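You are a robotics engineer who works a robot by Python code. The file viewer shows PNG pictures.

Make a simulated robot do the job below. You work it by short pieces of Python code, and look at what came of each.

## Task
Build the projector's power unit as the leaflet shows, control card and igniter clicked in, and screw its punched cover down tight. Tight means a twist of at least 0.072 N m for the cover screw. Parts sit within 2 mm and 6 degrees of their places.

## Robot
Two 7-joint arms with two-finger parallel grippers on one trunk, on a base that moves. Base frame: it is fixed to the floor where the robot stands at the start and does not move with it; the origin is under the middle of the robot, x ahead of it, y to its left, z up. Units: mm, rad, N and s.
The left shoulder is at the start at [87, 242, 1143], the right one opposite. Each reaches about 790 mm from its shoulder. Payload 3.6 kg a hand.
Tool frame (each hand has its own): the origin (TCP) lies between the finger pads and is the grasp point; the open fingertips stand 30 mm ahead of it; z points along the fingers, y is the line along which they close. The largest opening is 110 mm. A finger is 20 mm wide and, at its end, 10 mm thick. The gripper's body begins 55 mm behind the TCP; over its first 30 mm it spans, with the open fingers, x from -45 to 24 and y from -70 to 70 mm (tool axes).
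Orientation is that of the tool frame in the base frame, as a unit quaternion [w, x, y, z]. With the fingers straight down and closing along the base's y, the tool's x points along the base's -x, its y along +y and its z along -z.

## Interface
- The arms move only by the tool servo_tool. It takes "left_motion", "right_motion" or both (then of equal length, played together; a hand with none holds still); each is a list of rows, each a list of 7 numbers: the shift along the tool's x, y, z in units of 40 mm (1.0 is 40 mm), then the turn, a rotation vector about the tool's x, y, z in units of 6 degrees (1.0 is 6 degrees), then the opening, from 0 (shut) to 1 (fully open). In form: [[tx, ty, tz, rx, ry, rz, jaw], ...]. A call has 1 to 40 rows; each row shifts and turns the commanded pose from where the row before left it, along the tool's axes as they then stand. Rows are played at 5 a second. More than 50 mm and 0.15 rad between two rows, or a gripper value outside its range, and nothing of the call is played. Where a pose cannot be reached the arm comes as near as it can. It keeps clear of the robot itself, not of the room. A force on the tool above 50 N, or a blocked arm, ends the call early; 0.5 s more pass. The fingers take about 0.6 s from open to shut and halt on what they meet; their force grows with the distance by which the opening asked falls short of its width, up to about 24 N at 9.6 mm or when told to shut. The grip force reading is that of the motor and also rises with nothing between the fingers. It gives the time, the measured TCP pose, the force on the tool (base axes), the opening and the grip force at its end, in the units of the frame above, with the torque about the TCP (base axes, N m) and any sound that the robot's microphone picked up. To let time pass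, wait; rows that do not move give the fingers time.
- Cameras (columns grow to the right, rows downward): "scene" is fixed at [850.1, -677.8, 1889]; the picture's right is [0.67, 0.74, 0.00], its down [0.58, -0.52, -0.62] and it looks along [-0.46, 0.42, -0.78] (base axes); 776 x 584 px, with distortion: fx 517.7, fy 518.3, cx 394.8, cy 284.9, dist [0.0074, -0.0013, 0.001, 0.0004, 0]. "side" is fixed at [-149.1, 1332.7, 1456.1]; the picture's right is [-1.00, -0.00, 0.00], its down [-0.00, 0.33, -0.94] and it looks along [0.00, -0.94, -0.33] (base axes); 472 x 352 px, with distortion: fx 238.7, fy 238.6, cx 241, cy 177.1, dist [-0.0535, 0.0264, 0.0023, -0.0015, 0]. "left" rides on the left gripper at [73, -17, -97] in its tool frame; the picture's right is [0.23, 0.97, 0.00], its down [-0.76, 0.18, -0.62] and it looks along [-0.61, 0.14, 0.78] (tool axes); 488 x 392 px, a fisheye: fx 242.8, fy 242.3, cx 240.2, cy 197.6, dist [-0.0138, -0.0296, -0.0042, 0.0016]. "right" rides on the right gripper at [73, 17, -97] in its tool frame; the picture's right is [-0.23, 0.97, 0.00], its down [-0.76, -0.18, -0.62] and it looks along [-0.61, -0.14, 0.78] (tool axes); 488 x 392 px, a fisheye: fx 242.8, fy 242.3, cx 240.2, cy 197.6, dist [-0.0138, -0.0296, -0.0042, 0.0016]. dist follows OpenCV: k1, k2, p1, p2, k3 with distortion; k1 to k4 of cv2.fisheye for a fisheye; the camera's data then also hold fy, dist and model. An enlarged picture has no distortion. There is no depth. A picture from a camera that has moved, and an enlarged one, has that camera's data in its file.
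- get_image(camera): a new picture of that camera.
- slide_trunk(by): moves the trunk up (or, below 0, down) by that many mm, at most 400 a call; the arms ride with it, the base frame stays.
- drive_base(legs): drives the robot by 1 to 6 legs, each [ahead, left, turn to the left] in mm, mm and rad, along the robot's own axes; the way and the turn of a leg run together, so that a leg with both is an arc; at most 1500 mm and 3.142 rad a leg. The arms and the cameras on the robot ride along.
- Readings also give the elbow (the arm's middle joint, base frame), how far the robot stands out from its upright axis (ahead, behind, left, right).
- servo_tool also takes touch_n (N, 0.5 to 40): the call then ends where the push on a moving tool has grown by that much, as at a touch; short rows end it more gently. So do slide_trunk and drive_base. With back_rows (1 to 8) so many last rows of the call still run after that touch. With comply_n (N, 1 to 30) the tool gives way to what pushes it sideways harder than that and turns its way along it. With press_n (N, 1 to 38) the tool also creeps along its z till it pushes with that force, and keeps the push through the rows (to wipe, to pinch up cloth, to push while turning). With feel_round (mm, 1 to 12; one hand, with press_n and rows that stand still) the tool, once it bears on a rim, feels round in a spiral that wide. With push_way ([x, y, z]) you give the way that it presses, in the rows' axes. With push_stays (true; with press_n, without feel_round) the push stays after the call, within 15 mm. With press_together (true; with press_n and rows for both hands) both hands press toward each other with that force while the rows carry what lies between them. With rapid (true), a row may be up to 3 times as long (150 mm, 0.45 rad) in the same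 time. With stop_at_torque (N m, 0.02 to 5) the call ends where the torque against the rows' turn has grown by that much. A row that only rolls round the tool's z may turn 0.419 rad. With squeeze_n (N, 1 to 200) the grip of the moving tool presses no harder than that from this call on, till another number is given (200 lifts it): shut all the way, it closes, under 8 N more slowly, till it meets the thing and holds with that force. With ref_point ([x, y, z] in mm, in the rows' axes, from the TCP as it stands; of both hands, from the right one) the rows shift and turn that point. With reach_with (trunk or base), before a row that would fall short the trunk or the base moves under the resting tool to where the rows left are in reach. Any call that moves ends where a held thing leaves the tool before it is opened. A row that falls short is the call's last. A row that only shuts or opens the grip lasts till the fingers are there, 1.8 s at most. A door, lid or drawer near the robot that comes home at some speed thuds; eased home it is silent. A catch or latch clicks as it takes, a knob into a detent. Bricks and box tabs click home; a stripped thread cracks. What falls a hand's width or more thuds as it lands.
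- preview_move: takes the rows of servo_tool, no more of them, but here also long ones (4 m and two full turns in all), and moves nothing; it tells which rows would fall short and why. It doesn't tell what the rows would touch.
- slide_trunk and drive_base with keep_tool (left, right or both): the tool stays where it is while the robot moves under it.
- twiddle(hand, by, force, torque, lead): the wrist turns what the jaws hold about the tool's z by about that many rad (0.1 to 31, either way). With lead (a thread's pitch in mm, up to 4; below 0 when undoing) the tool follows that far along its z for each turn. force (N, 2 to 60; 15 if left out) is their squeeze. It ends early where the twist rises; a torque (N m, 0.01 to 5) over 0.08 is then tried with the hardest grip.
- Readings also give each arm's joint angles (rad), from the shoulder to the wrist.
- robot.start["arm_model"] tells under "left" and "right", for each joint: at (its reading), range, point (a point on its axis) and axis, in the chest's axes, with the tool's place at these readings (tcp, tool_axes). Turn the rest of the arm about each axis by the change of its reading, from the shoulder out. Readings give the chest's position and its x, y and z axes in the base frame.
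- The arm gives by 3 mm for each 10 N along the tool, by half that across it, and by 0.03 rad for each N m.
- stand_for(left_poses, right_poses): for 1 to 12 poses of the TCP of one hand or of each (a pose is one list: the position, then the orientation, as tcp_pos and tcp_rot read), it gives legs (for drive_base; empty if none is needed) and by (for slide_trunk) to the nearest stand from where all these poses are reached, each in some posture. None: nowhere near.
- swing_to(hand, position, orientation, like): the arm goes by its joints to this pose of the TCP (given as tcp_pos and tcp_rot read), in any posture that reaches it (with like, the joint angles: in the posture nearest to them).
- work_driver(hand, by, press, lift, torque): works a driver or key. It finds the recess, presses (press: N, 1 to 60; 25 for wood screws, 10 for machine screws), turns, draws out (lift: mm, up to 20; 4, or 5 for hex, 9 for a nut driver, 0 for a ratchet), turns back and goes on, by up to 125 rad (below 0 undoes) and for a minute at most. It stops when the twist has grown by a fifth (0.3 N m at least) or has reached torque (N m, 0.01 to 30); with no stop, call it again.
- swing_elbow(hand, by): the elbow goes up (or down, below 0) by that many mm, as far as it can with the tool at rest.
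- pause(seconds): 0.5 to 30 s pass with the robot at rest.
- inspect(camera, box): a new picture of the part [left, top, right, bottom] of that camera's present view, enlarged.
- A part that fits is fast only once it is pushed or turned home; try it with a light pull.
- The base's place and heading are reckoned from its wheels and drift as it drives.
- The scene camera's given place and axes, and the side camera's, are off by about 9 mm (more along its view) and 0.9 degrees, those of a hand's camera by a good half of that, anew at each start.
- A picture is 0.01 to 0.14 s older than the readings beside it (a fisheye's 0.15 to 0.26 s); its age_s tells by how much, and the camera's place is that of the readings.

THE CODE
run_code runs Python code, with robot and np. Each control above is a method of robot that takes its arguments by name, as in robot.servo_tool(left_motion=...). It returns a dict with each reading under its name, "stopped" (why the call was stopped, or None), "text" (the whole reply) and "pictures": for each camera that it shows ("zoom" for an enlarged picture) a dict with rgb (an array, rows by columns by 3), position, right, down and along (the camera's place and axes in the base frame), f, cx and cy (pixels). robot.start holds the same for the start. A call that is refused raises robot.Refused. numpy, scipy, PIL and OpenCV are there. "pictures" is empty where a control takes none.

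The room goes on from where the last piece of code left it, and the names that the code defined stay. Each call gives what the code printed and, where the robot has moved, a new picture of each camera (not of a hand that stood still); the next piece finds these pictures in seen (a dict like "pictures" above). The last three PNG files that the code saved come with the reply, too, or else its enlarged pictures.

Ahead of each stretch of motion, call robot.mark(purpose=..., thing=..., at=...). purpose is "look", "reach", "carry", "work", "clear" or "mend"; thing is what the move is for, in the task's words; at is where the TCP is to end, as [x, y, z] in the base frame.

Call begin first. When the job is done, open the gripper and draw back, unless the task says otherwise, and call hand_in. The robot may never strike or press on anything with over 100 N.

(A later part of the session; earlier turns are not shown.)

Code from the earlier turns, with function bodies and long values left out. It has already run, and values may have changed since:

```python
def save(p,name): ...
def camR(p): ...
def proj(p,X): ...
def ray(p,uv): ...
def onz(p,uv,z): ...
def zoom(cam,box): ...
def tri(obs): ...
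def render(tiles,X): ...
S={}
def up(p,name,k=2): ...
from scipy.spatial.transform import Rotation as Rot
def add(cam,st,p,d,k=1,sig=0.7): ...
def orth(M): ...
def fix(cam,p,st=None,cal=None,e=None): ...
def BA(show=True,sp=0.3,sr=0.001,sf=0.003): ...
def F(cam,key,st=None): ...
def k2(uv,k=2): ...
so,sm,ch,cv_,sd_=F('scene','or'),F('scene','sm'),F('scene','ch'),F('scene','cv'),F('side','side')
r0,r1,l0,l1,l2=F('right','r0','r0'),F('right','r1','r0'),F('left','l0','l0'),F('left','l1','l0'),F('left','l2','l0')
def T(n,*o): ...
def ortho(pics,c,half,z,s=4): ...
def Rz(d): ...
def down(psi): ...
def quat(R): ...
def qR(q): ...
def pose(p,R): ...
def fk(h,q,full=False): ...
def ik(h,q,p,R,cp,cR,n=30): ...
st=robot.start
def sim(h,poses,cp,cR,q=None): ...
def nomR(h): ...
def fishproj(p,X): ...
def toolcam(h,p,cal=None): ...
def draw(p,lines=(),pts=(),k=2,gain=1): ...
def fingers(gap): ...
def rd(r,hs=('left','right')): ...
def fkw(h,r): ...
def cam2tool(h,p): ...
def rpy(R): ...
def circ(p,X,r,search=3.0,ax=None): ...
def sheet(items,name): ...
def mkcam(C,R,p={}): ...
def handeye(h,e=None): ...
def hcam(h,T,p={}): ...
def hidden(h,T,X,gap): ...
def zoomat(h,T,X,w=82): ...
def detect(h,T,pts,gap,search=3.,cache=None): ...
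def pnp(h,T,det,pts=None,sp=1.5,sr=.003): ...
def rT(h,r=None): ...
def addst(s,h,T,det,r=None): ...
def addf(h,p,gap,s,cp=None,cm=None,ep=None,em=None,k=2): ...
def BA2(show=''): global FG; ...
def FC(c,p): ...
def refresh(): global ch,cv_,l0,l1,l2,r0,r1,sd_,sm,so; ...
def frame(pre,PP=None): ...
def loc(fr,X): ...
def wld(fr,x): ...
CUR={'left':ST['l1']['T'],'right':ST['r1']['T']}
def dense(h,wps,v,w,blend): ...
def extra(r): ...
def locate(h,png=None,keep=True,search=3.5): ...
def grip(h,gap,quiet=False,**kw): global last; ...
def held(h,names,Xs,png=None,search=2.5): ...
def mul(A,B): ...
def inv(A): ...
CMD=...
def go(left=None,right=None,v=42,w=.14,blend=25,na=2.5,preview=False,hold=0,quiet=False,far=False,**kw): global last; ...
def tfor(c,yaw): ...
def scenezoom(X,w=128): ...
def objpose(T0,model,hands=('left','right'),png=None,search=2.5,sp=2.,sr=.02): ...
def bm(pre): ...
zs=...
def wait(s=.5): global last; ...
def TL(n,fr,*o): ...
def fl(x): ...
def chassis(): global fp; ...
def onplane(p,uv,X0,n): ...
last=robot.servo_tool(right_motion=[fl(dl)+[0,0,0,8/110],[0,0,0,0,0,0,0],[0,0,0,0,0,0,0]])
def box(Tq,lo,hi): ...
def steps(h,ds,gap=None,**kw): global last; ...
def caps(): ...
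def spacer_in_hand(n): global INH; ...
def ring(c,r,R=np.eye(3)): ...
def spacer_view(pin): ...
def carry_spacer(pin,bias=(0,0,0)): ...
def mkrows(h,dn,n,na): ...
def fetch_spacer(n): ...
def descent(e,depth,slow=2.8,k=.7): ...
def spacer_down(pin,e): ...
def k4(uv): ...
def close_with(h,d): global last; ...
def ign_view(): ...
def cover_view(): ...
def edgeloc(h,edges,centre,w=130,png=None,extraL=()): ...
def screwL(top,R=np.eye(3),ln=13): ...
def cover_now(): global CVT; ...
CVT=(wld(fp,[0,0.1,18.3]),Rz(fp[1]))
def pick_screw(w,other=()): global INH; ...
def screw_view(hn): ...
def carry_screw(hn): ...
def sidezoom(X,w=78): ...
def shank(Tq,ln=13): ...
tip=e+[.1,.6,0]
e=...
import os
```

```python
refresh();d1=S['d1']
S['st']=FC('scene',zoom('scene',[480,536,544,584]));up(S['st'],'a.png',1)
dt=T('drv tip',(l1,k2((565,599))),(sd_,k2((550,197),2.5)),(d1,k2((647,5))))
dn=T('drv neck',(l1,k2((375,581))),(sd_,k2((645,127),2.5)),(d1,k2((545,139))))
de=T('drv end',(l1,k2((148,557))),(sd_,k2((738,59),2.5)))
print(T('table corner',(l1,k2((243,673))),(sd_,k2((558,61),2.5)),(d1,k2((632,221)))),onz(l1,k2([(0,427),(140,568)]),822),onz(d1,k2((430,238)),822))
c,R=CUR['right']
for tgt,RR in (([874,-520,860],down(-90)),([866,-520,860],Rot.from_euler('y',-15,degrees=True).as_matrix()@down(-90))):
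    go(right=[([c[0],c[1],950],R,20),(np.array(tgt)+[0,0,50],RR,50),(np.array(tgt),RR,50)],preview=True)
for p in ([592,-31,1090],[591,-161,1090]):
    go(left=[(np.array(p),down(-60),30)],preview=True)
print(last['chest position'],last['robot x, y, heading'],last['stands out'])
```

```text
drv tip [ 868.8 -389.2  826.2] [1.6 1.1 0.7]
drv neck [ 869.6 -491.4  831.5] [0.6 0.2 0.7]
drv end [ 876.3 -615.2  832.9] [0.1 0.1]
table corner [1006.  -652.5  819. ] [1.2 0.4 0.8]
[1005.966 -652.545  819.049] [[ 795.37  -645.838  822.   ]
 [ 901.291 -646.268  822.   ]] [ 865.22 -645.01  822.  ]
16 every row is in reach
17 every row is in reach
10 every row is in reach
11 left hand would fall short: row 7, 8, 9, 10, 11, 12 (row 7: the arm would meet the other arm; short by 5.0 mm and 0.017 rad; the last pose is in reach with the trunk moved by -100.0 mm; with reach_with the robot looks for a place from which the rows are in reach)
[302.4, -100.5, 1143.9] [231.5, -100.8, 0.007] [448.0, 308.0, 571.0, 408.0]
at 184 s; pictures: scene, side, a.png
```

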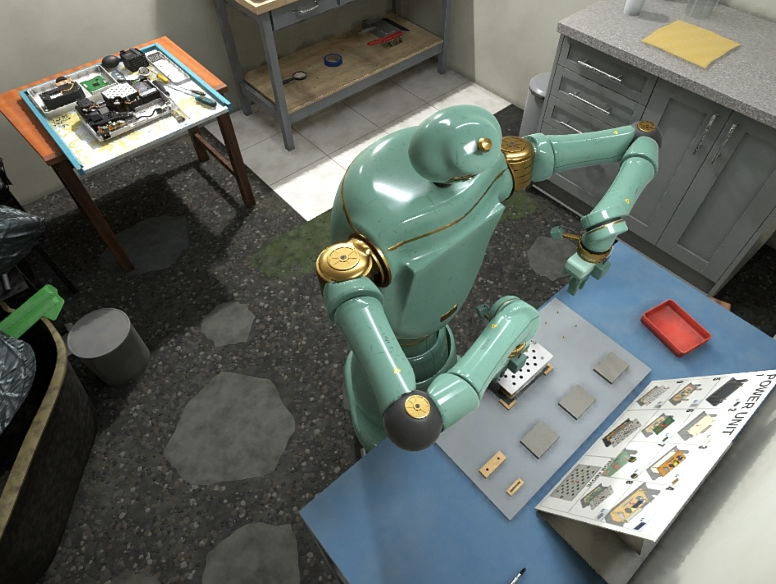

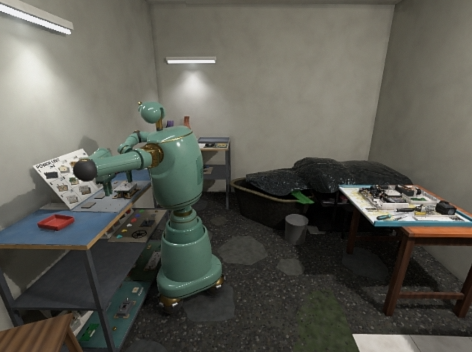

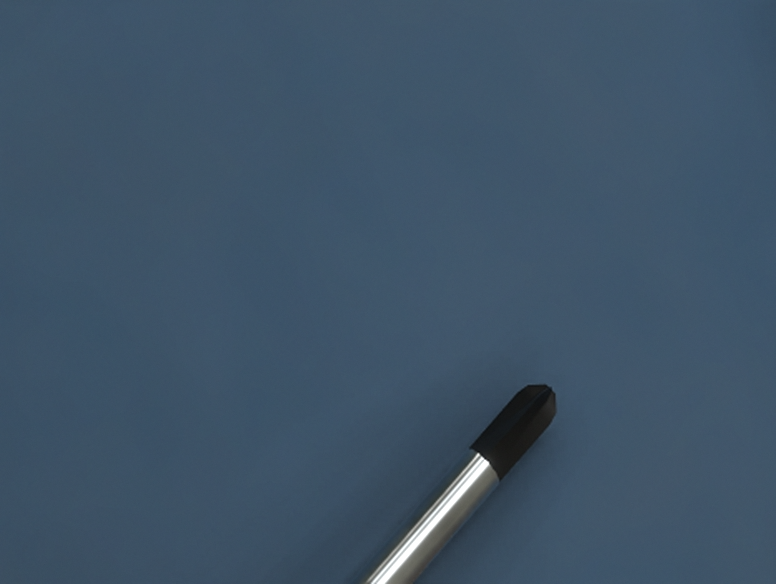

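```python
def Rxz(x,z):
    z=np.array(z,float);z/=np.linalg.norm(z);x=np.array(x,float);x-=z*(x@z);x/=np.linalg.norm(x);return np.c_[x,np.cross(z,x),z]
cp=np.array([302,-100.4,1145.5]);cR=orth(np.array(last['chest axes']).T)
def longrows(h,poses,T0=None):
    t,R=CMD[h] if T0 is None else T0;rows=[]
    for p,R1,g in poses:
        p=np.array(p,float);rows.append(fl(np.r_[R.T@(p-t)/40,np.degrees(Rot.from_matrix(R.T@R1).as_rotvec())/6,g/110]));t,R=p,R1
    return rows
for al,H in ((45,(720,-200)),(60,(690,-200)),(75,(660,-190))):
    dz=np.array([np.cos(np.radians(al)),np.sin(np.radians(al)),0]);G=np.array([*H,1030.]);RH=Rxz([0,0,-1],dz)
    print('alpha',al)
    sim('right',[pose((872,-511,858),down(-90)),pose((850,-490,960),down(-90)),pose(G-dz*22,RH)],cp,cR,last['right_joint angles'])
    RPs=[((591,-161,950),CMD['right'][1],20),((872,-511,920),down(-90),50),((872,-511,858),down(-90),50),((850,-490,960),down(-90),26),(G-dz*22,RH,26),(G-dz*22,RH,26),(G-dz*22,RH,26)]
    LPs=[(*CMD['left'],18)]*5+[(G+[0,0,150],down(al-180),50),(G+[0,0,75],down(al-180),50)]
    print(robot.preview_move(left_motion=longrows('left',LPs),right_motion=longrows('right',RPs))['text'])
```

```text
alpha 45
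right [ 872. -511.  858.] [ 1.62  0.64 -1.66  0.72 -2.    1.64 -1.98] 0.0 0.0 [ 588. -504. 1103.]
right [ 850. -490.  960.] [ 1.85  0.78 -1.71  1.06 -2.07  1.86 -1.89] 0.0 0.0 [ 565. -540. 1159.]
right [ 704.444 -215.556 1030.   ] [ 0.39  0.8  -0.45  2.4  -2.75  0.54 -2.93] 0.0 0.0 [ 396. -556.  925.]
right hand would fall short: row 5, 6, 7 (row 5: joint 5 at its end (1 is at the shoulder); short by 159.0 mm and 1.292 rad; another posture of the arm reaches the last pose; with reach_with the robot looks for a place from which the rows are in reach)
alpha 60
right [ 872. -511.  858.] [ 1.62  0.64 -1.66  0.72 -2.    1.64 -1.98] 0.0 0.0 [ 588. -504. 1103.]
right [ 850. -490.  960.] [ 1.85  0.78 -1.71  1.06 -2.07  1.86 -1.89] 0.0 0.0 [ 565. -540. 1159.]
right [ 679.    -219.053 1030.   ] [ 0.81  1.19 -0.96  2.35 -2.69  0.02 -2.46] 0.0 0.0 [ 419. -622. 1039.]
right hand would fall short: row 5 (row 5: joint 5 at its end (1 is at the shoulder); short by 143.0 mm and 1.204 rad; another posture of the arm reaches the last pose; with reach_with the robot looks for a place from which the rows are in reach)
alpha 75
right [ 872. -511.  858.] [ 1.62  0.64 -1.66  0.72 -2.    1.64 -1.98] 0.0 0.0 [ 588. -504. 1103.]
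right [ 850. -490.  960.] [ 1.85  0.78 -1.71  1.06 -2.07  1.86 -1.89] 0.0 0.0 [ 565. -540. 1159.]
right [ 654.306 -211.25  1030.   ] [ 1.27  1.24 -1.44  2.26 -2.86 -0.35 -2.03] 0.0 0.0 [ 440. -627. 1084.]
every row is in reach
at 184 s; pictures: scene, side
```

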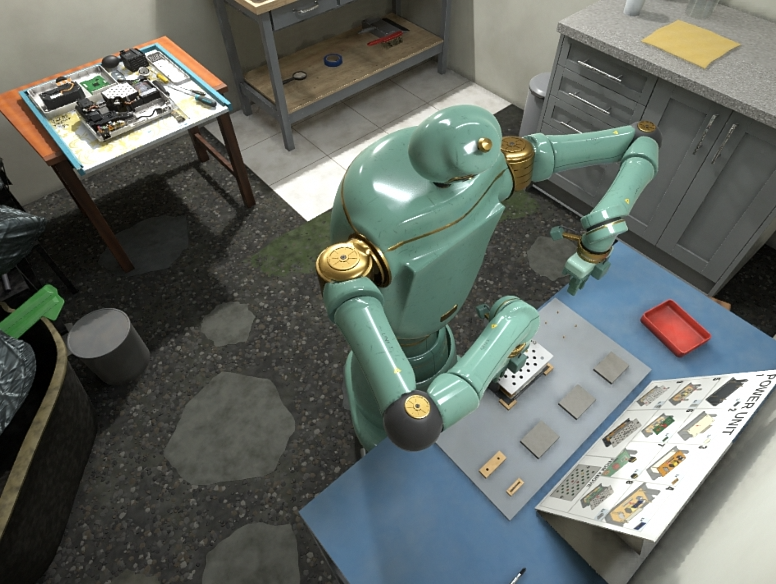

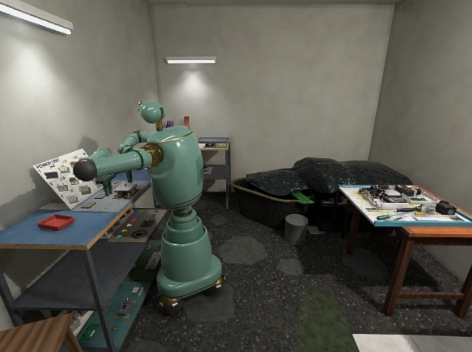

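```python
for al,H in ((10,(775,-100)),(20,(765,-100)),(30,(750,-90))):
    dz=np.array([np.cos(np.radians(al)),np.sin(np.radians(al)),0]);G=np.array([*H,1030.]);RH=Rxz([0,0,-1],dz)
    print('alpha',al)
    mid=(np.array([740,-330,1030.]),Rot.from_rotvec(Rot.from_matrix(RH@down(-90).T).as_rotvec()*.45).as_matrix()@down(-90))
    sim('right',[pose((872,-511,858),down(-90)),pose((860,-500,940),down(-90)),pose(*mid),pose(G-dz*22,RH)],cp,cR,last['right_joint angles'])
    sim('left',[pose(G+[0,0,150],down(al-90)),pose(G+[0,0,75],down(al-90)),pose((592,-31,1090),down(-45)),pose((591,-161,1090),down(-45))],cp,cR,last['left_joint angles'])
    RPs=[((591,-161,950),CMD['right'][1],20),((872,-511,920),down(-90),50),((872,-511,858),down(-90),50),((860,-500,940),down(-90),26),(*mid,26),(G-dz*22,RH,26),(G-dz*22,RH,26),(G-dz*22,RH,26),(G-dz*22,RH,26),(*mid,26),((860,-500,940),down(-90),26),((872,-511,858),down(-90),50)]
    LPs=[(*CMD['left'],18)]*6+[(G+[0,0,150],down(al-90),50),(G+[0,0,75],down(al-90),50)]+[(G+[0,0,150],down(al-90),50)]*4
    print(robot.preview_move(left_motion=longrows('left',LPs),right_motion=longrows('right',RPs))['text'])
```

```text
alpha 10
right [ 872. -511.  858.] [ 1.62  0.64 -1.66  0.72 -2.    1.64 -1.98] 0.0 0.0 [ 588. -504. 1103.]
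right [ 860. -500.  940.] [ 1.8   0.75 -1.71  0.95 -2.05  1.81 -1.93] 0.0 0.0 [ 573. -531. 1148.]
right [ 740. -330. 1030.] [ 2.11  0.85 -1.88  2.29 -2.8   1.94 -1.37] 0.0 0.0 [ 540. -556. 1212.]
right [ 753.334 -103.82  1030.   ] [ 2.61 -0.4  -2.57  2.17 -2.86  1.74 -0.5 ] 50.0 0.392 [ 526. -204. 1337.]
left [ 775. -100. 1180.] [ 2.13 -0.02 -1.36  0.92  2.77 -2.54  0.62] 0.0 0.0 [ 608.  109. 1260.]
left [ 775. -100. 1105.] [ 1.94  0.05 -1.32  1.13  2.54 -2.4   0.62] 0.0 0.0 [ 626.  131. 1206.]
left [ 592.  -31. 1090.] [ 2.14  0.46 -1.48  2.09  2.65 -1.98  1.52] 0.0 0.0 [ 588.  257. 1253.]
left [ 591. -161. 1090.] [ 2.15  0.04 -1.49  1.75  2.6  -1.94  1.57] 0.0 0.0 [ 608.  127. 1263.]
right hand would fall short: row 6, 7, 8, 9, 10 (row 6: joint 3, 5 at its end (1 is at the shoulder); short by 100.0 mm and 0.541 rad; another posture of the arm reaches the last pose; with reach_with the robot looks for a place from which the rows are in reach)
alpha 20
right [ 872. -511.  858.] [ 1.62  0.64 -1.66  0.72 -2.    1.64 -1.98] 0.0 0.0 [ 588. -504. 1103.]
right [ 860. -500.  940.] [ 1.8   0.75 -1.71  0.95 -2.05  1.81 -1.93] 0.0 0.0 [ 573. -531. 1148.]
right [ 740. -330. 1030.] [ 2.07  0.91 -1.84  2.33 -2.81  1.85 -1.39] 0.0 0.0 [ 529. -570. 1200.]
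right [ 744.327 -107.524 1030.   ] [ 2.67 -0.4  -2.57  2.28 -2.86  1.75 -0.27] 67.9 0.637 [ 513. -204. 1349.]
left [ 765. -100. 1180.] [ 2.15  0.01 -1.4   0.99  2.79 -2.48  0.8 ] 0.0 0.0 [ 607.  118. 1265.]
left [ 765. -100. 1105.] [ 1.97  0.08 -1.37  1.19  2.56 -2.35  0.8 ] 0.0 0.0 [ 625.  139. 1212.]
left [ 592.  -31. 1090.] [ 2.14  0.46 -1.47  2.09  2.65 -1.99  1.53] 0.0 0.0 [ 589.  257. 1252.]
left [ 591. -161. 1090.] [ 2.14  0.04 -1.49  1.75  2.6  -1.95  1.57] 0.0 0.0 [ 609.  127. 1261.]
right hand would fall short: row 6, 7, 8, 9, 10 (row 6: joint 3, 5 at its end (1 is at the shoulder); short by 153.0 mm and 0.873 rad; another posture of the arm reaches the last pose; with reach_with the robot looks for a place from which the rows are in reach)
alpha 30
right [ 872. -511.  858.] [ 1.62  0.64 -1.66  0.72 -2.    1.64 -1.98] 0.0 0.0 [ 588. -504. 1103.]
right [ 860. -500.  940.] [ 1.8   0.75 -1.71  0.95 -2.05  1.81 -1.93] 0.0 0.0 [ 573. -531. 1148.]
right [ 740. -330. 1030.] [ 2.03  0.98 -1.79  2.36 -2.81  1.75 -1.41] 0.0 0.0 [ 516. -584. 1187.]
right [ 730.947 -101.    1030.   ] [ 2.71 -0.4  -2.57  2.38 -2.86  1.86 -0.07] 104.6 0.912 [ 505. -204. 1356.]
left [ 750.  -90. 1180.] [ 2.17  0.08 -1.44  1.12  2.81 -2.42  0.99] 0.0 0.0 [ 605.  140. 1272.]
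left [ 750.  -90. 1105.] [ 2.    0.14 -1.41  1.3   2.59 -2.29  0.99] 0.0 0.0 [ 622.  159. 1220.]
left [ 592.  -31. 1090.] [ 2.13  0.46 -1.46  2.09  2.66 -2.    1.53] 0.0 0.0 [ 590.  257. 1250.]
left [ 591. -161. 1090.] [ 2.14  0.04 -1.48  1.75  2.6  -1.96  1.58] 0.0 0.0 [ 609.  127. 1259.]
right hand would fall short: row 6, 7, 8, 9, 10 (row 6: joint 3, 5 at its end (1 is at the shoulder); short by 182.0 mm and 1.065 rad; another posture of the arm reaches the last pose; with reach_with the robot looks for a place from which the rows are in reach)
at 184 s; pictures: scene, side
```

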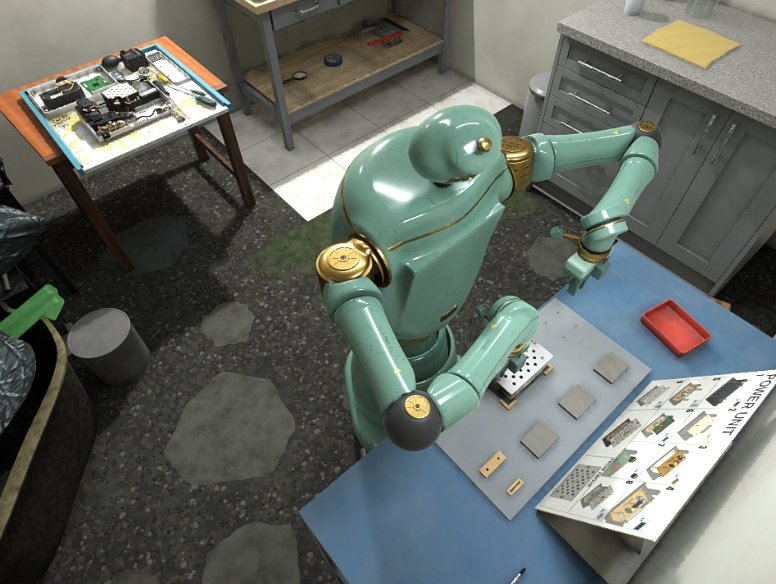

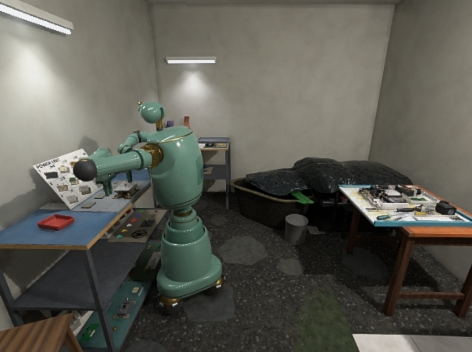

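```python
def rot(ax,d): return Rot.from_rotvec(np.radians(d)*np.array(ax,float)/np.linalg.norm(ax)).as_matrix()
def turnpath(Ra,Rb,s):
    ax=np.cross(Ra[:,2],Rb[:,2]);an=np.degrees(np.arctan2(np.linalg.norm(ax),Ra[:,2]@Rb[:,2]))
    M=(rot(ax,an)@Ra).T@Rb;roll=np.degrees(np.arctan2(M[1,0],M[0,0]))%360
    return rot(ax,an*s)@Ra@Rz(roll*s)
for al,H in ((95,(690,-170)),(110,(660,-160))):
    dz=np.array([np.cos(np.radians(al)),np.sin(np.radians(al)),0]);G=np.array([*H,1040.]);RH=Rxz([0,0,-1],dz);A=np.array([850,-500,950.]);B=G-dz*22
    print('alpha',al)
    mids=[(A+(B-A)*s+np.array([0,0,30])*np.sin(np.pi*s),turnpath(down(-90),RH,s),26) for s in (.25,.5,.75)]
    sim('right',[pose((872,-511,858),down(-90)),pose(A,down(-90))]+[pose(*m[:2]) for m in mids]+[pose(B,RH)],cp,cR,last['right_joint angles'])
    sim('left',[pose(G+[0,0,150],down(al-180)),pose(G+[0,0,75],down(al-180))],cp,cR,last['left_joint angles'])
    RPs=[((591,-161,950),CMD['right'][1],20),((872,-511,920),down(-90),50),((872,-511,858),down(-90),50),(A,down(-90),26)]+mids+[(B,RH,26)]*4+mids[::-1]+[(A,down(-90),26),((872,-511,858),down(-90),50)]
    LPs=[(*CMD['left'],18)]*8+[(G+[0,0,150],down(al-180),50),(G+[0,0,75],down(al-180),50)]+[(G+[0,0,150],down(al-180),50)]+[((620,50,1180),down(al-180),50)]*5
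    print(robot.preview_move(left_motion=longrows('left',LPs),right_motion=longrows('right',RPs))['text'])
```

```text
alpha 95
right [ 872. -511.  858.] [ 1.62  0.64 -1.66  0.72 -2.    1.64 -1.98] 0.0 0.0 [ 588. -504. 1103.]
right [ 850. -500.  950.] [ 1.83  0.79 -1.71  1.03 -2.06  1.83 -1.9 ] 0.0 0.0 [ 564. -542. 1154.]
right [ 810.479 -422.979  993.713] [ 1.74  0.91 -1.45  1.27 -1.84  1.9  -1.04] 0.0 0.0 [ 538. -569. 1142.]
right [ 770.959 -345.958 1025.   ] [ 1.54  0.98 -1.19  1.49 -1.52  1.72 -0.07] 0.0 0.0 [ 518. -585. 1110.]
right [ 731.438 -268.937 1038.713] [ 1.3   1.   -1.04  1.71 -1.13  1.35  0.82] 0.0 0.0 [ 500. -590. 1071.]
right [ 691.917 -191.916 1040.   ] [ 1.07  0.93 -1.01  1.88 -0.73  0.97  1.45] 0.0 0.0 [ 494. -575. 1023.]
left [ 690. -170. 1190.] [ 2.19 -0.1  -1.34  1.12  2.85 -2.46  0.79] 0.0 0.0 [ 597.   83. 1275.]
left [ 690. -170. 1115.] [ 1.99 -0.06 -1.32  1.31  2.62 -2.35  0.81] 0.0 0.0 [ 620.   98. 1220.]
left hand would fall short: row 12, 13, 14, 15, 16 (row 12: joint 5 at its end (1 is at the shoulder); short by 203.0 mm and 0.017 rad; another posture of the arm reaches the last pose; with reach_with the robot looks for a place from which the rows are in reach)
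alpha 110
right [ 872. -511.  858.] [ 1.62  0.64 -1.66  0.72 -2.    1.64 -1.98] 0.0 0.0 [ 588. -504. 1103.]
right [ 850. -500.  950.] [ 1.83  0.79 -1.71  1.03 -2.06  1.83 -1.9 ] 0.0 0.0 [ 564. -542. 1154.]
right [ 804.381 -420.168  993.713] [ 1.78  0.86 -1.51  1.2  -1.86  2.01 -1.17] 0.0 0.0 [ 549. -558. 1148.]
right [ 758.762 -340.337 1025.   ] [ 1.61  0.91 -1.27  1.39 -1.55  1.95 -0.27] 0.0 0.0 [ 537. -569. 1118.]
right [ 713.143 -260.505 1038.713] [ 1.37  0.91 -1.11  1.61 -1.17  1.65  0.63] 0.0 0.0 [ 526. -571. 1074.]
right [ 667.524 -180.673 1040.   ] [ 1.16  0.84 -1.09  1.78 -0.78  1.28  1.32] 0.0 0.0 [ 520. -555. 1025.]
left [ 660. -160. 1190.] [ 2.23 -0.03 -1.38  1.3   2.86 -2.35  1.08] 1.4 0.008 [ 594.  107. 1289.]
left [ 660. -160. 1115.] [ 2.05  0.01 -1.38  1.48  2.65 -2.24  1.1 ] 0.0 0.0 [ 617.  118. 1236.]
left hand would fall short: row 11, 12, 13, 14, 15, 16 (row 11: joint 5 at its end (1 is at the shoulder); short by 5.0 mm and 0.0 rad; another posture of the arm reaches the last pose; with reach_with the robot looks for a place from which the rows are in reach)
at 184 s; pictures: scene, side
```

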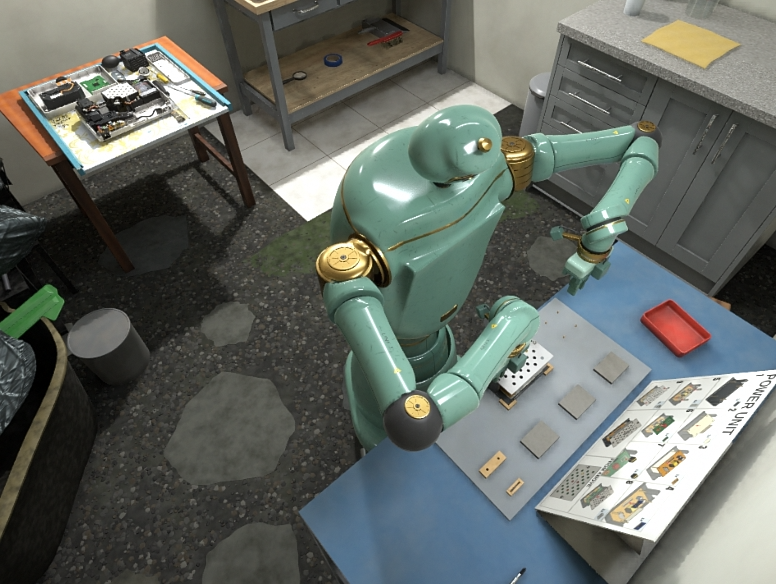

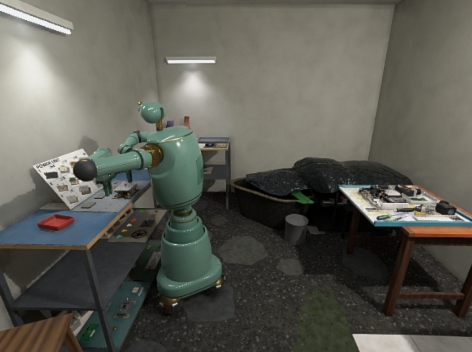

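```python
al=95;tl=np.radians(30);hz=np.array([np.cos(np.radians(al)),np.sin(np.radians(al)),0])
dz=hz*np.cos(tl)+[0,0,-np.sin(tl)];dd=-hz*np.sin(tl)+[0,0,-np.cos(tl)]
G=np.array([700,-180,1020.]);RH=Rxz(dd,dz);RL=Rxz(dz,dd);A=np.array([850,-500,950.]);B=G-dz*22
mids=[(A+(B-A)*s+np.array([0,0,30])*np.sin(np.pi*s),turnpath(down(-90),RH,s),26) for s in (.25,.5,.75)]
for m in mids: print('tip',m[0]+m[1]@[122,0,22],'butt',m[0]+m[1]@[-105,0,22])
sim('right',[pose((872,-511,858),down(-90)),pose(A,down(-90))]+[pose(*m[:2]) for m in mids]+[pose(B,RH)],cp,cR,last['right_joint angles'])
sim('left',[pose(G-dd*150,RL),pose(G-dd*75,RL),pose((592,-31,1110),down(-60))],cp,cR,last['left_joint angles'])
B2=B-dz*90
RPs=[((591,-161,950),CMD['right'][1],20),((872,-511,920),down(-90),50),((872,-511,858),down(-90),50),(A,down(-90),26)]+mids+[(B,RH,26)]*3+[(B2,RH,50)]*5
LPs=[(*CMD['left'],18)]*8+[(G-dd*150,RL,50),(G-dd*75,RL,50),(G-dd*75,RL,30),((592,-31,1115),down(-60),30),((592,-31,1080),down(-60),30),((592,-100,1115),down(-60),30),((591,-161,1080),down(-60),30)]
print(robot.preview_move(left_motion=longrows('left',LPs),right_motion=longrows('right',RPs))['text'])
```

```text
tip [ 897.022 -333.675  991.032] butt [ 739.604 -492.571  952.294]
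tip [ 896.693 -332.5    998.787] butt [ 670.025 -343.723 1003.737]
tip [ 826.864 -313.464  954.091] butt [ 660.383 -211.637 1070.04 ]
right [ 872. -511.  858.] [ 1.62  0.64 -1.66  0.72 -2.    1.64 -1.98] 0.0 0.0 [ 588. -504. 1103.]
right [ 850. -500.  950.] [ 1.83  0.79 -1.71  1.03 -2.06  1.83 -1.9 ] 0.0 0.0 [ 564. -542. 1154.]
right [ 812.915 -424.745  991.463] [ 1.78  0.89 -1.5   1.3  -1.95  1.92 -0.99] 0.0 0.0 [ 543. -564. 1149.]
right [ 775.83 -349.49 1020.5 ] [ 1.64  0.93 -1.26  1.52 -1.78  1.84 -0.01] 0.0 0.0 [ 532. -574. 1126.]
right [ 738.745 -274.235 1031.963] [ 1.44  0.93 -1.06  1.73 -1.59  1.61  1.  ] 0.0 0.0 [ 526. -575. 1091.]
right [ 701.661 -198.98  1031.   ] [ 1.24  0.87 -0.95  1.91 -1.45  1.29  1.96] 0.0 0.0 [ 523. -564. 1048.]
left [ 693.463 -105.285 1149.904] [ 1.85  0.38 -1.11  1.74  2.36 -1.83  0.51] 0.0 0.0 [ 615.  236. 1181.]
left [ 696.732 -142.643 1084.952] [ 1.71  0.3  -1.16  1.76  2.15 -1.74  0.49] 0.0 0.0 [ 625.  211. 1138.]
left [ 592.  -31. 1110.] [ 2.23  0.46 -1.51  2.06  2.71 -1.97  1.21] 0.0 0.0 [ 579.  257. 1275.]
every row is in reach
at 184 s; pictures: scene, side
```

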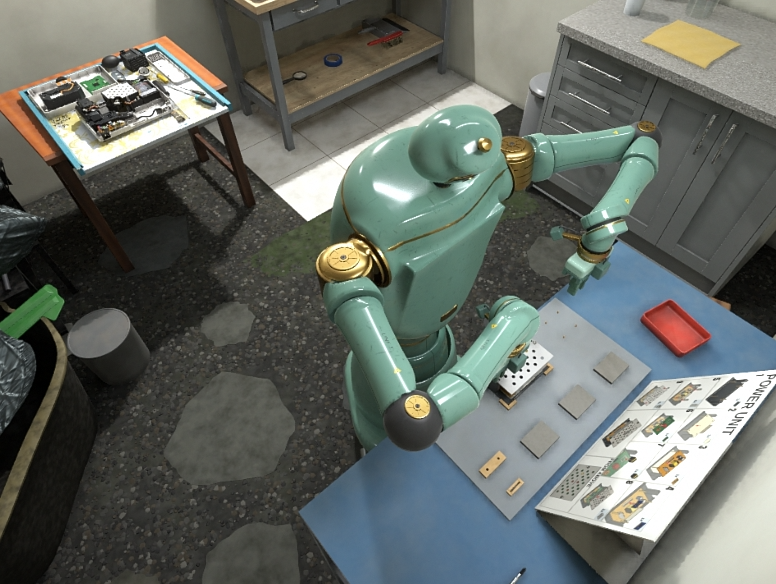

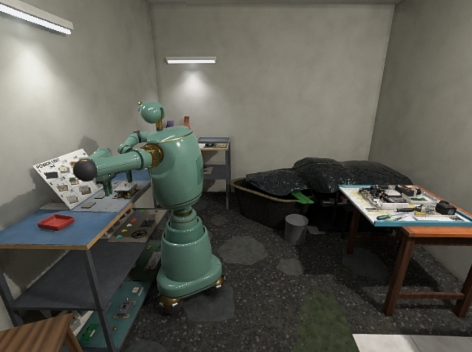

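```python
c,R=CMD['right']=(CUR['right'][0]+[0,0,-.6],CUR['right'][1])
robot.mark(purpose='clear',thing='cover screw',at=fl(c+[0,0,35]))
grip('right',18,quiet=True)
robot.mark(purpose='reach',thing='screwdriver',at=[871,-511,855])
go(right=[([c[0],c[1],955],R,20),([855,-495,935],down(-85),50),([871,-511,892],down(-88.3),50)],far=True,v=36,blend=22,hold=2,na=3)
CUR['right']=((CUR['right'][0]+rT('right')[0])/2,rT('right')[1])
cover_now();S['sc2']=scenezoom(CVT[0],90);up(S['sc2'],'c.png',1.5)
S['d3']=zoomat('right',CUR['right'],np.array([871,-520,833.]),130);S['d4']=zoomat('right',CUR['right'],np.array([869,-435,828.]),150)
save(np.hstack([draw(S['d3'],[[dt,dn,de]],gain=1.3),draw(S['d4'],[[dt,dn,de]],gain=1.3)]),'a.png')
S['d5']=sidezoom(dn,20);save(draw(S['d5'],k=3),'b.png')
```

```text
t 189.1 stopped None
right [871.1, -511.8, 893.2] rpy [ -0.08   0.24 -88.54] F [0.0, 0.7, 0.5] T [-0.02, -0.04, 0.03] gap 51.2 gf 0.0 q [1.709, 0.686, -1.703, 0.801, -2.009, 1.712, -1.998]
  > left_mean force: [0.11, 0.04, 0.09]
  > right_mean force: [0.26, -0.37, 0.06]
  > right joints allow a turn about the tool's z of: [5.236, -1.047]
cover 16 [ 0.81 -0.04 18.3 ] 0.05 res 0.07
at 189 s; pictures: scene, right, side, c.png, a.png, b.png
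```

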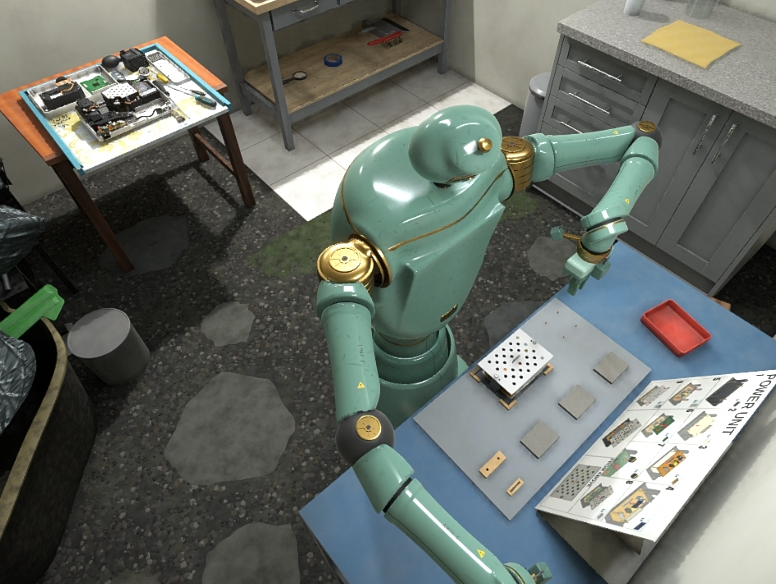

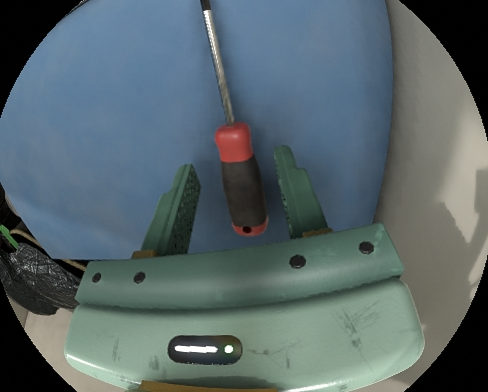

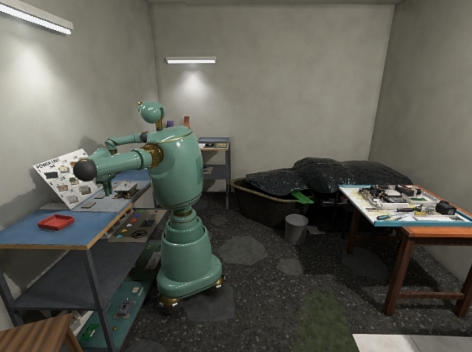

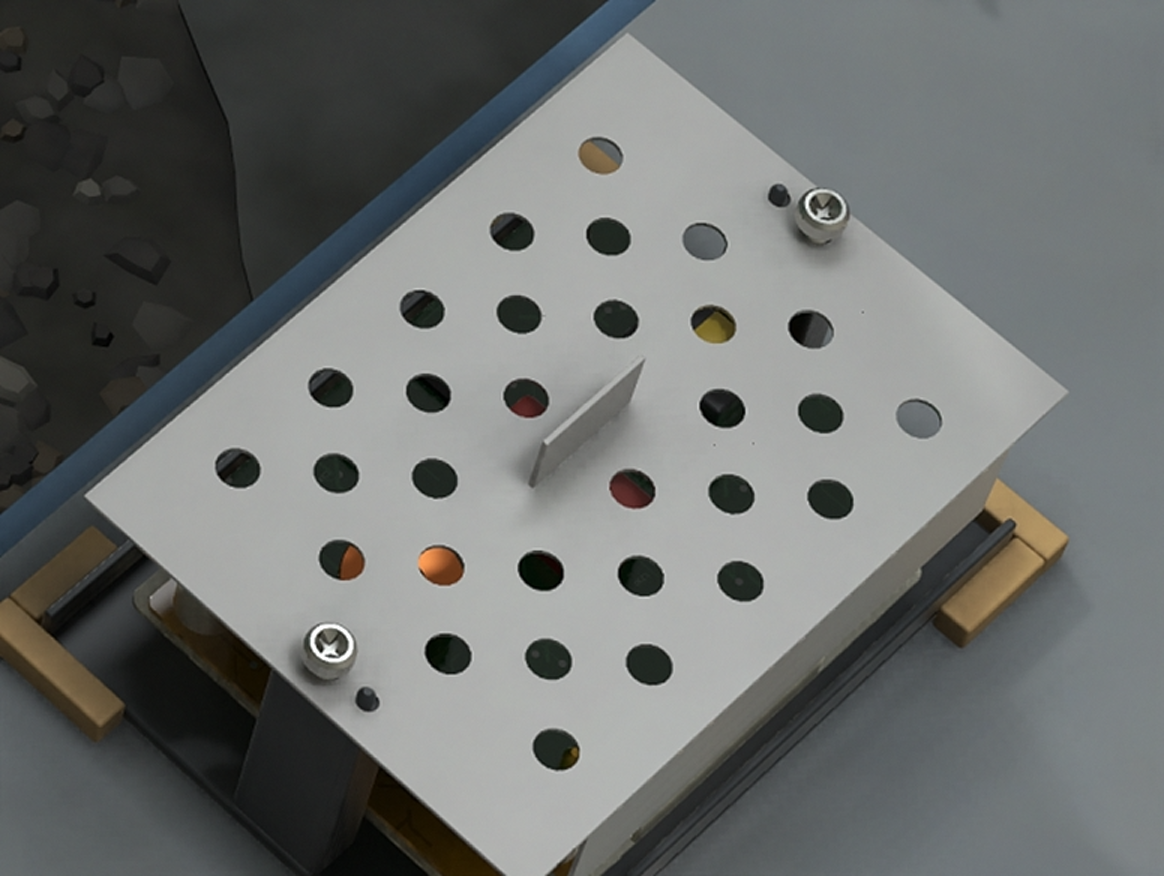

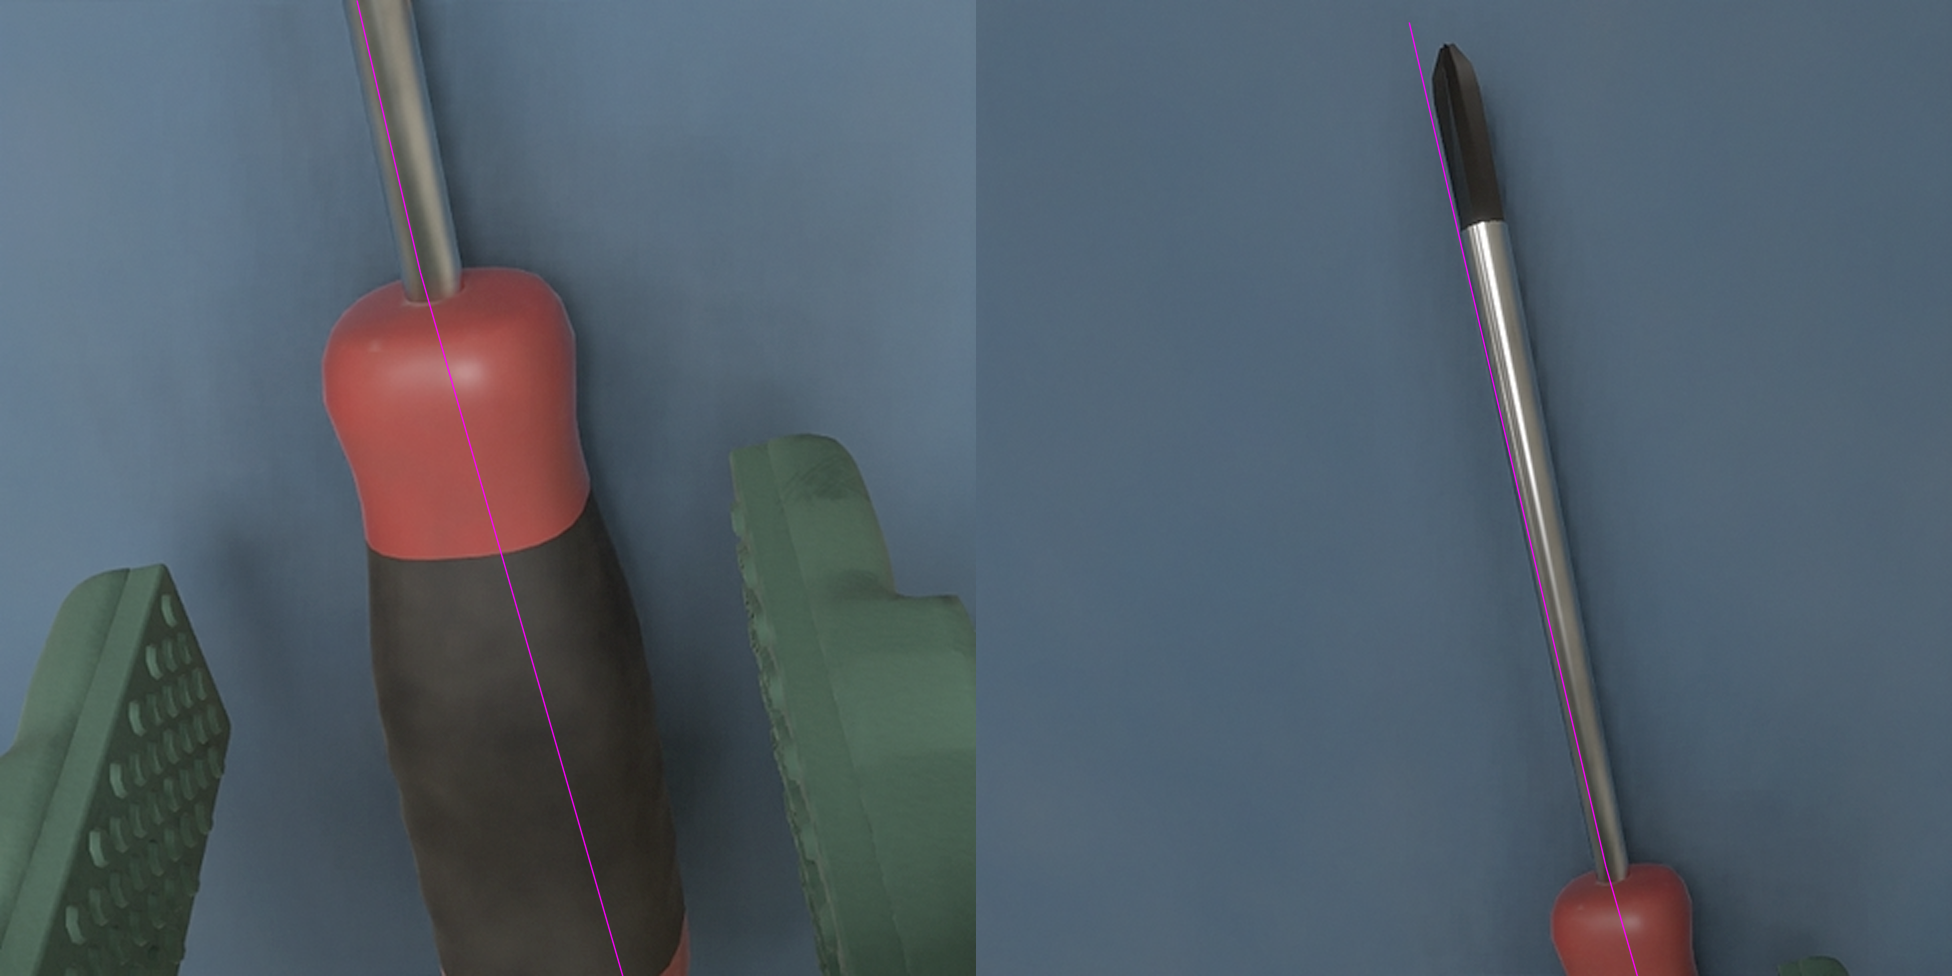

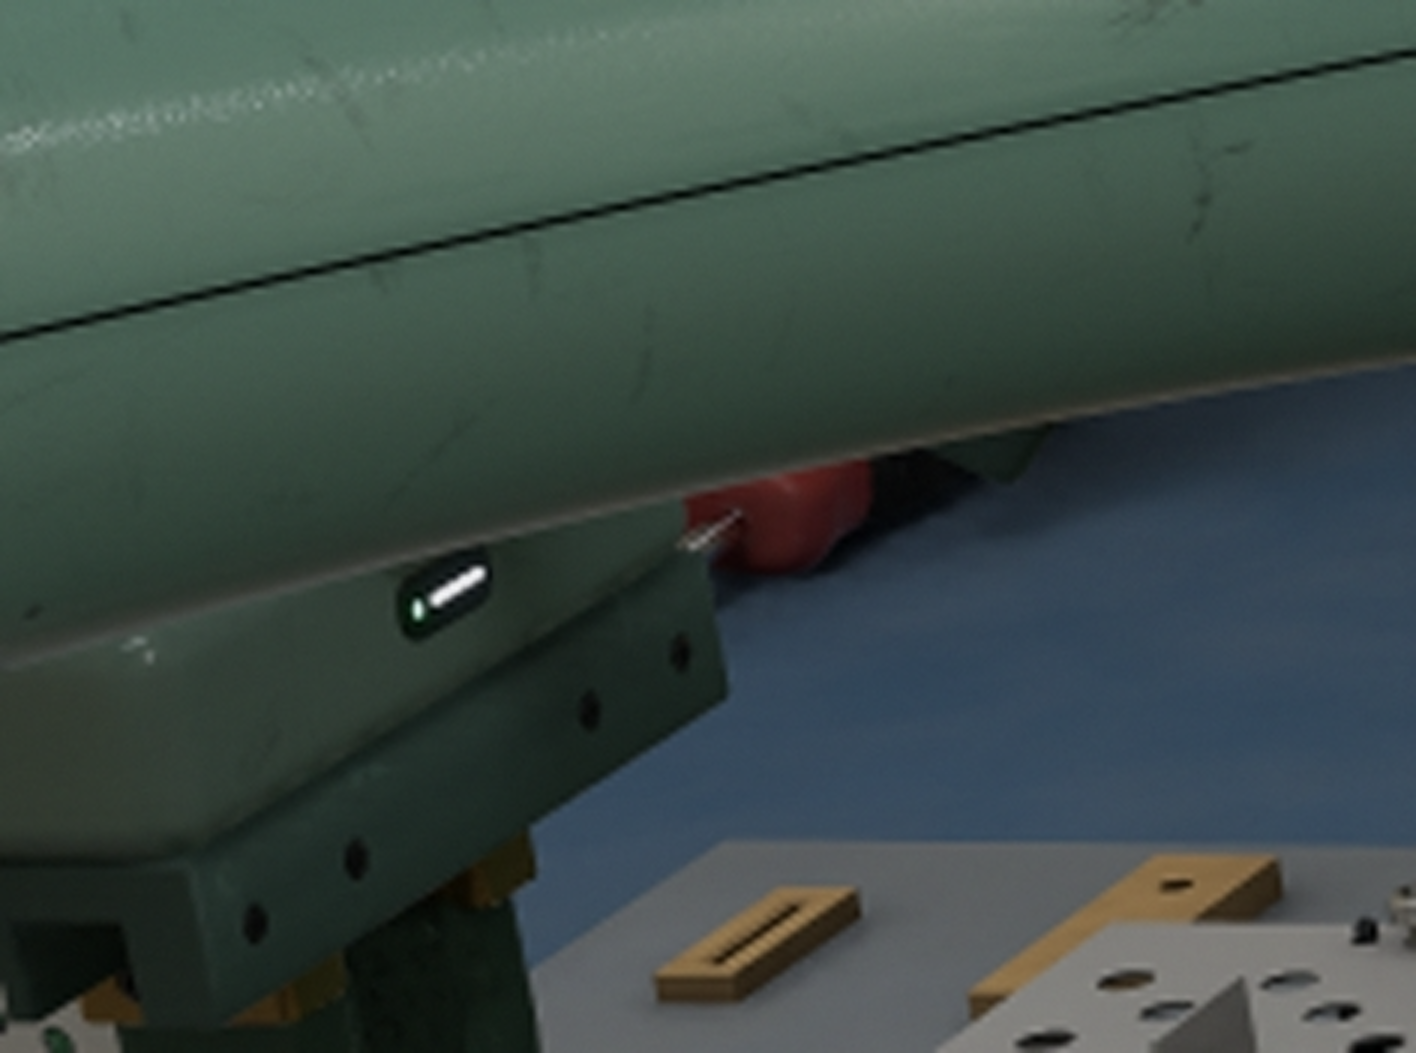

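```python
import inspect as _i
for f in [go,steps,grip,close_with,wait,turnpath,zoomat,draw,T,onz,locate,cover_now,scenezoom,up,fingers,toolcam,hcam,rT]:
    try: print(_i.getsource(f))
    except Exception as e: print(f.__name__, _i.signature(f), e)
print(G,dz,dd,RH,RL,A,B,B2)
```

```text
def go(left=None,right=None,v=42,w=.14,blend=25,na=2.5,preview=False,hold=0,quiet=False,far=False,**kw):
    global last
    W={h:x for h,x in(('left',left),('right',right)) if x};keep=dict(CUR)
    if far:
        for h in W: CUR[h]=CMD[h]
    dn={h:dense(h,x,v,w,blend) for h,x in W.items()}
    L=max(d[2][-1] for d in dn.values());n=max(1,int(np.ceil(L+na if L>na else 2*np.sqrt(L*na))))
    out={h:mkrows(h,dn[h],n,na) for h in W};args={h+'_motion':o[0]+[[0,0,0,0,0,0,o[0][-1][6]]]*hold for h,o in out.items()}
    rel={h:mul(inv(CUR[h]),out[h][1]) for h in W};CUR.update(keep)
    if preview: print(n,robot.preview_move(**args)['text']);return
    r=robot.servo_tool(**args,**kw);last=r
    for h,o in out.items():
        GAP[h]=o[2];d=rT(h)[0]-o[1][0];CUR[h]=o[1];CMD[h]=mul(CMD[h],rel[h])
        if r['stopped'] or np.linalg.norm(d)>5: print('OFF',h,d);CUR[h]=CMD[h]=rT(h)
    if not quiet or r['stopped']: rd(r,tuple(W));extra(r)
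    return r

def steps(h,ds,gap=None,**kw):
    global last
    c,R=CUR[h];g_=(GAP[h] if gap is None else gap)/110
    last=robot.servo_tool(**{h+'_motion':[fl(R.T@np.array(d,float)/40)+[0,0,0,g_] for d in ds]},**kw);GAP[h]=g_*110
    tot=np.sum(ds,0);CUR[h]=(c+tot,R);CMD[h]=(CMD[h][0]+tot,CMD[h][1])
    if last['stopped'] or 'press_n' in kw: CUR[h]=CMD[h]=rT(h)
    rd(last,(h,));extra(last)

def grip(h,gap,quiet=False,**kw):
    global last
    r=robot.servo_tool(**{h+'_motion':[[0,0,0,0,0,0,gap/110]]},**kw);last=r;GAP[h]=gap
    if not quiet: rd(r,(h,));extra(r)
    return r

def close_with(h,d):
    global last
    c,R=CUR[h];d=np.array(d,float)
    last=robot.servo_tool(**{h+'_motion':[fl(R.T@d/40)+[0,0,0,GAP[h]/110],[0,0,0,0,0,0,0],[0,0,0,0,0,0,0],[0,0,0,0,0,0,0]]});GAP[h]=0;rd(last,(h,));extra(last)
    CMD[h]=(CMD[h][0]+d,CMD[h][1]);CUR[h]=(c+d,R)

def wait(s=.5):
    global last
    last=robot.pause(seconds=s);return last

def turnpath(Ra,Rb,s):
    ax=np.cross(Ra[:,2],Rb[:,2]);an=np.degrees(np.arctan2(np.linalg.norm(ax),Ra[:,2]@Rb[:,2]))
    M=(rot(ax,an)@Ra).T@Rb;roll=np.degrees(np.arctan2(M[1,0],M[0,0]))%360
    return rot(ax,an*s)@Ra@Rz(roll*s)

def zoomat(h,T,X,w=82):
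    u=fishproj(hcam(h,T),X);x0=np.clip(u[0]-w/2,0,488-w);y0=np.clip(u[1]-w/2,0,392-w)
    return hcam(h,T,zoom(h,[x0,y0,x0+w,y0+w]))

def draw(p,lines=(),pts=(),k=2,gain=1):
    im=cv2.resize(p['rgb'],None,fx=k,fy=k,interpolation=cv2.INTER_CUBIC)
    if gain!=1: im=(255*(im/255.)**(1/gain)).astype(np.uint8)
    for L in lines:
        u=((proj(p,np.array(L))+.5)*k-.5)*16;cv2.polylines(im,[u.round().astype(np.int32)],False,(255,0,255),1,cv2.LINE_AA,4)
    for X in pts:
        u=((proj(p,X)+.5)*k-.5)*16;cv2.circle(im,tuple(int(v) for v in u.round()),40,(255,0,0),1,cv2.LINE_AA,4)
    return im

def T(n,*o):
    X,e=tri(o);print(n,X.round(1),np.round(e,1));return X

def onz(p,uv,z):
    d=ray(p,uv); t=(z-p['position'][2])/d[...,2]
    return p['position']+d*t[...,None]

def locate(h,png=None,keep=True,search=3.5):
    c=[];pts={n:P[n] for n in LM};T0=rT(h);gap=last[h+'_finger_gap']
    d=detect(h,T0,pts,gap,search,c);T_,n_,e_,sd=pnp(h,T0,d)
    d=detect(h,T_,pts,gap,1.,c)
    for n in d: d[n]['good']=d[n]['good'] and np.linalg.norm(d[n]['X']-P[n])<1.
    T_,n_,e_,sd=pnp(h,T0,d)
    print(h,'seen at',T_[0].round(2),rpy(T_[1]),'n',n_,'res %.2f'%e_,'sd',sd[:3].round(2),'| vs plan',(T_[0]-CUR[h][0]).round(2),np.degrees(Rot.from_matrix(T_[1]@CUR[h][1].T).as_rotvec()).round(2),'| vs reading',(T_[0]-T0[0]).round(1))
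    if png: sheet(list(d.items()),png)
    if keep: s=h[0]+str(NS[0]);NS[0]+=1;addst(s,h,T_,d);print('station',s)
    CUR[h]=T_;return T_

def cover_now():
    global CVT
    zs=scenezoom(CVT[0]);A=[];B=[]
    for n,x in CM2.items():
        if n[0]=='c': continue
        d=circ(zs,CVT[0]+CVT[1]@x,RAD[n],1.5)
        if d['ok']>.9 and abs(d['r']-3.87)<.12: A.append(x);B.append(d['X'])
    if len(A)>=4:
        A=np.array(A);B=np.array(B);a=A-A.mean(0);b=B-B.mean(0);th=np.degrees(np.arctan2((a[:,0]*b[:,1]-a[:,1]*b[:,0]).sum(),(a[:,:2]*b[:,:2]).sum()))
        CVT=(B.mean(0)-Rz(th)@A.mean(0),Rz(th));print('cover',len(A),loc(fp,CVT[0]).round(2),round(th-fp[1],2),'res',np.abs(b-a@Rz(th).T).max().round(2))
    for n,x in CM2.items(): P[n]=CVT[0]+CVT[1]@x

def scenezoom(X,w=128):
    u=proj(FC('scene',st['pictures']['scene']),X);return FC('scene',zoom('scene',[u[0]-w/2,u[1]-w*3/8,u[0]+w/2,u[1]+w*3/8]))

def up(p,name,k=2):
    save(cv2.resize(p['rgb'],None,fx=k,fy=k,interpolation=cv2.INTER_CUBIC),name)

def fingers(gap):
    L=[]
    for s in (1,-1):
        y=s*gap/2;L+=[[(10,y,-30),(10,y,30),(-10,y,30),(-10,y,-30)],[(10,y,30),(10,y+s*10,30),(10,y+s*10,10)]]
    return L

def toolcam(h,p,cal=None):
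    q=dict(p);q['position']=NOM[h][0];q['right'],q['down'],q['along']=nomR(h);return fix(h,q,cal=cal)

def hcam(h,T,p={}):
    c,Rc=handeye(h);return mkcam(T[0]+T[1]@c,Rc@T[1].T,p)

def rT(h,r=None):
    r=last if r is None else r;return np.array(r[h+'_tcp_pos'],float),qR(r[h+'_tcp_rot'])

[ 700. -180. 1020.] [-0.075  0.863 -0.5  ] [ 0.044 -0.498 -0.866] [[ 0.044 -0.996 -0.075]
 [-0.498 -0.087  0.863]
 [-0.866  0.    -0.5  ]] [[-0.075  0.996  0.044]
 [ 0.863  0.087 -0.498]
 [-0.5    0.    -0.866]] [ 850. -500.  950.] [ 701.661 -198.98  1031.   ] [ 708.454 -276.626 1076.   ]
at 189 s; pictures: none, as the robot has not moved
```

```python
print(CUR['right'][0],rpy(CUR['right'][1]),rT('right')[0],rpy(rT('right')[1]))
ps=robot.get_image(camera='scene')['pictures']['scene'];save(ps['rgb'],'a.png')
pr=hcam('right',CUR['right'],robot.get_image(camera='right')['pictures']['right'])
ax=[[ (871.5,-391.5,826.2),(870.6,-491.4,831.5),(869,-615,836)]]
save(draw(pr,ax+[[CUR['right'][0]+CUR['right'][1]@np.array(x) for x in L] for L in fingers(50)]),'b.png')
zs=scenezoom(np.array([870,-500,832.]),160);save(draw(zs,ax,k=1),'c.png')
```

```text
[ 871.05 -511.4   892.6 ] [ -0.08   0.24 -88.54] [ 871.1 -511.8  893.2] [ -0.08   0.24 -88.54]
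Traceback (most recent call last):
  File "code80", line 6, in <module>
    zs=scenezoom(np.array([870,-500,832.]),160);save(draw(zs,ax,k=1),'c.png')
  File "code20", line 3, in scenezoom
    u=proj(FC('scene',st['pictures']['scene']),X);return FC('scene',zoom('scene',[u[0]-w/2,u[1]-w*3/8,u[0]+w/2,u[1]+w*3/8]))
                                                                    ~~~~^^^^^^^^^^^^^^^^^^^^^^^^^^^^^^^^^^^^^^^^^^^^^^^^^^^
  File "code2", line 14, in zoom
    return robot.inspect(camera=cam,box=[int(round(b)) for b in box])['pictures']['zoom']
           ~~~~~~~~~~~~~^^^^^^^^^^^^^^^^^^^^^^^^^^^^^^^^^^^^^^^^^^^^^
Refused: 672 is not a number from 0 to 584
at 189 s; pictures: a.png, b.png
```

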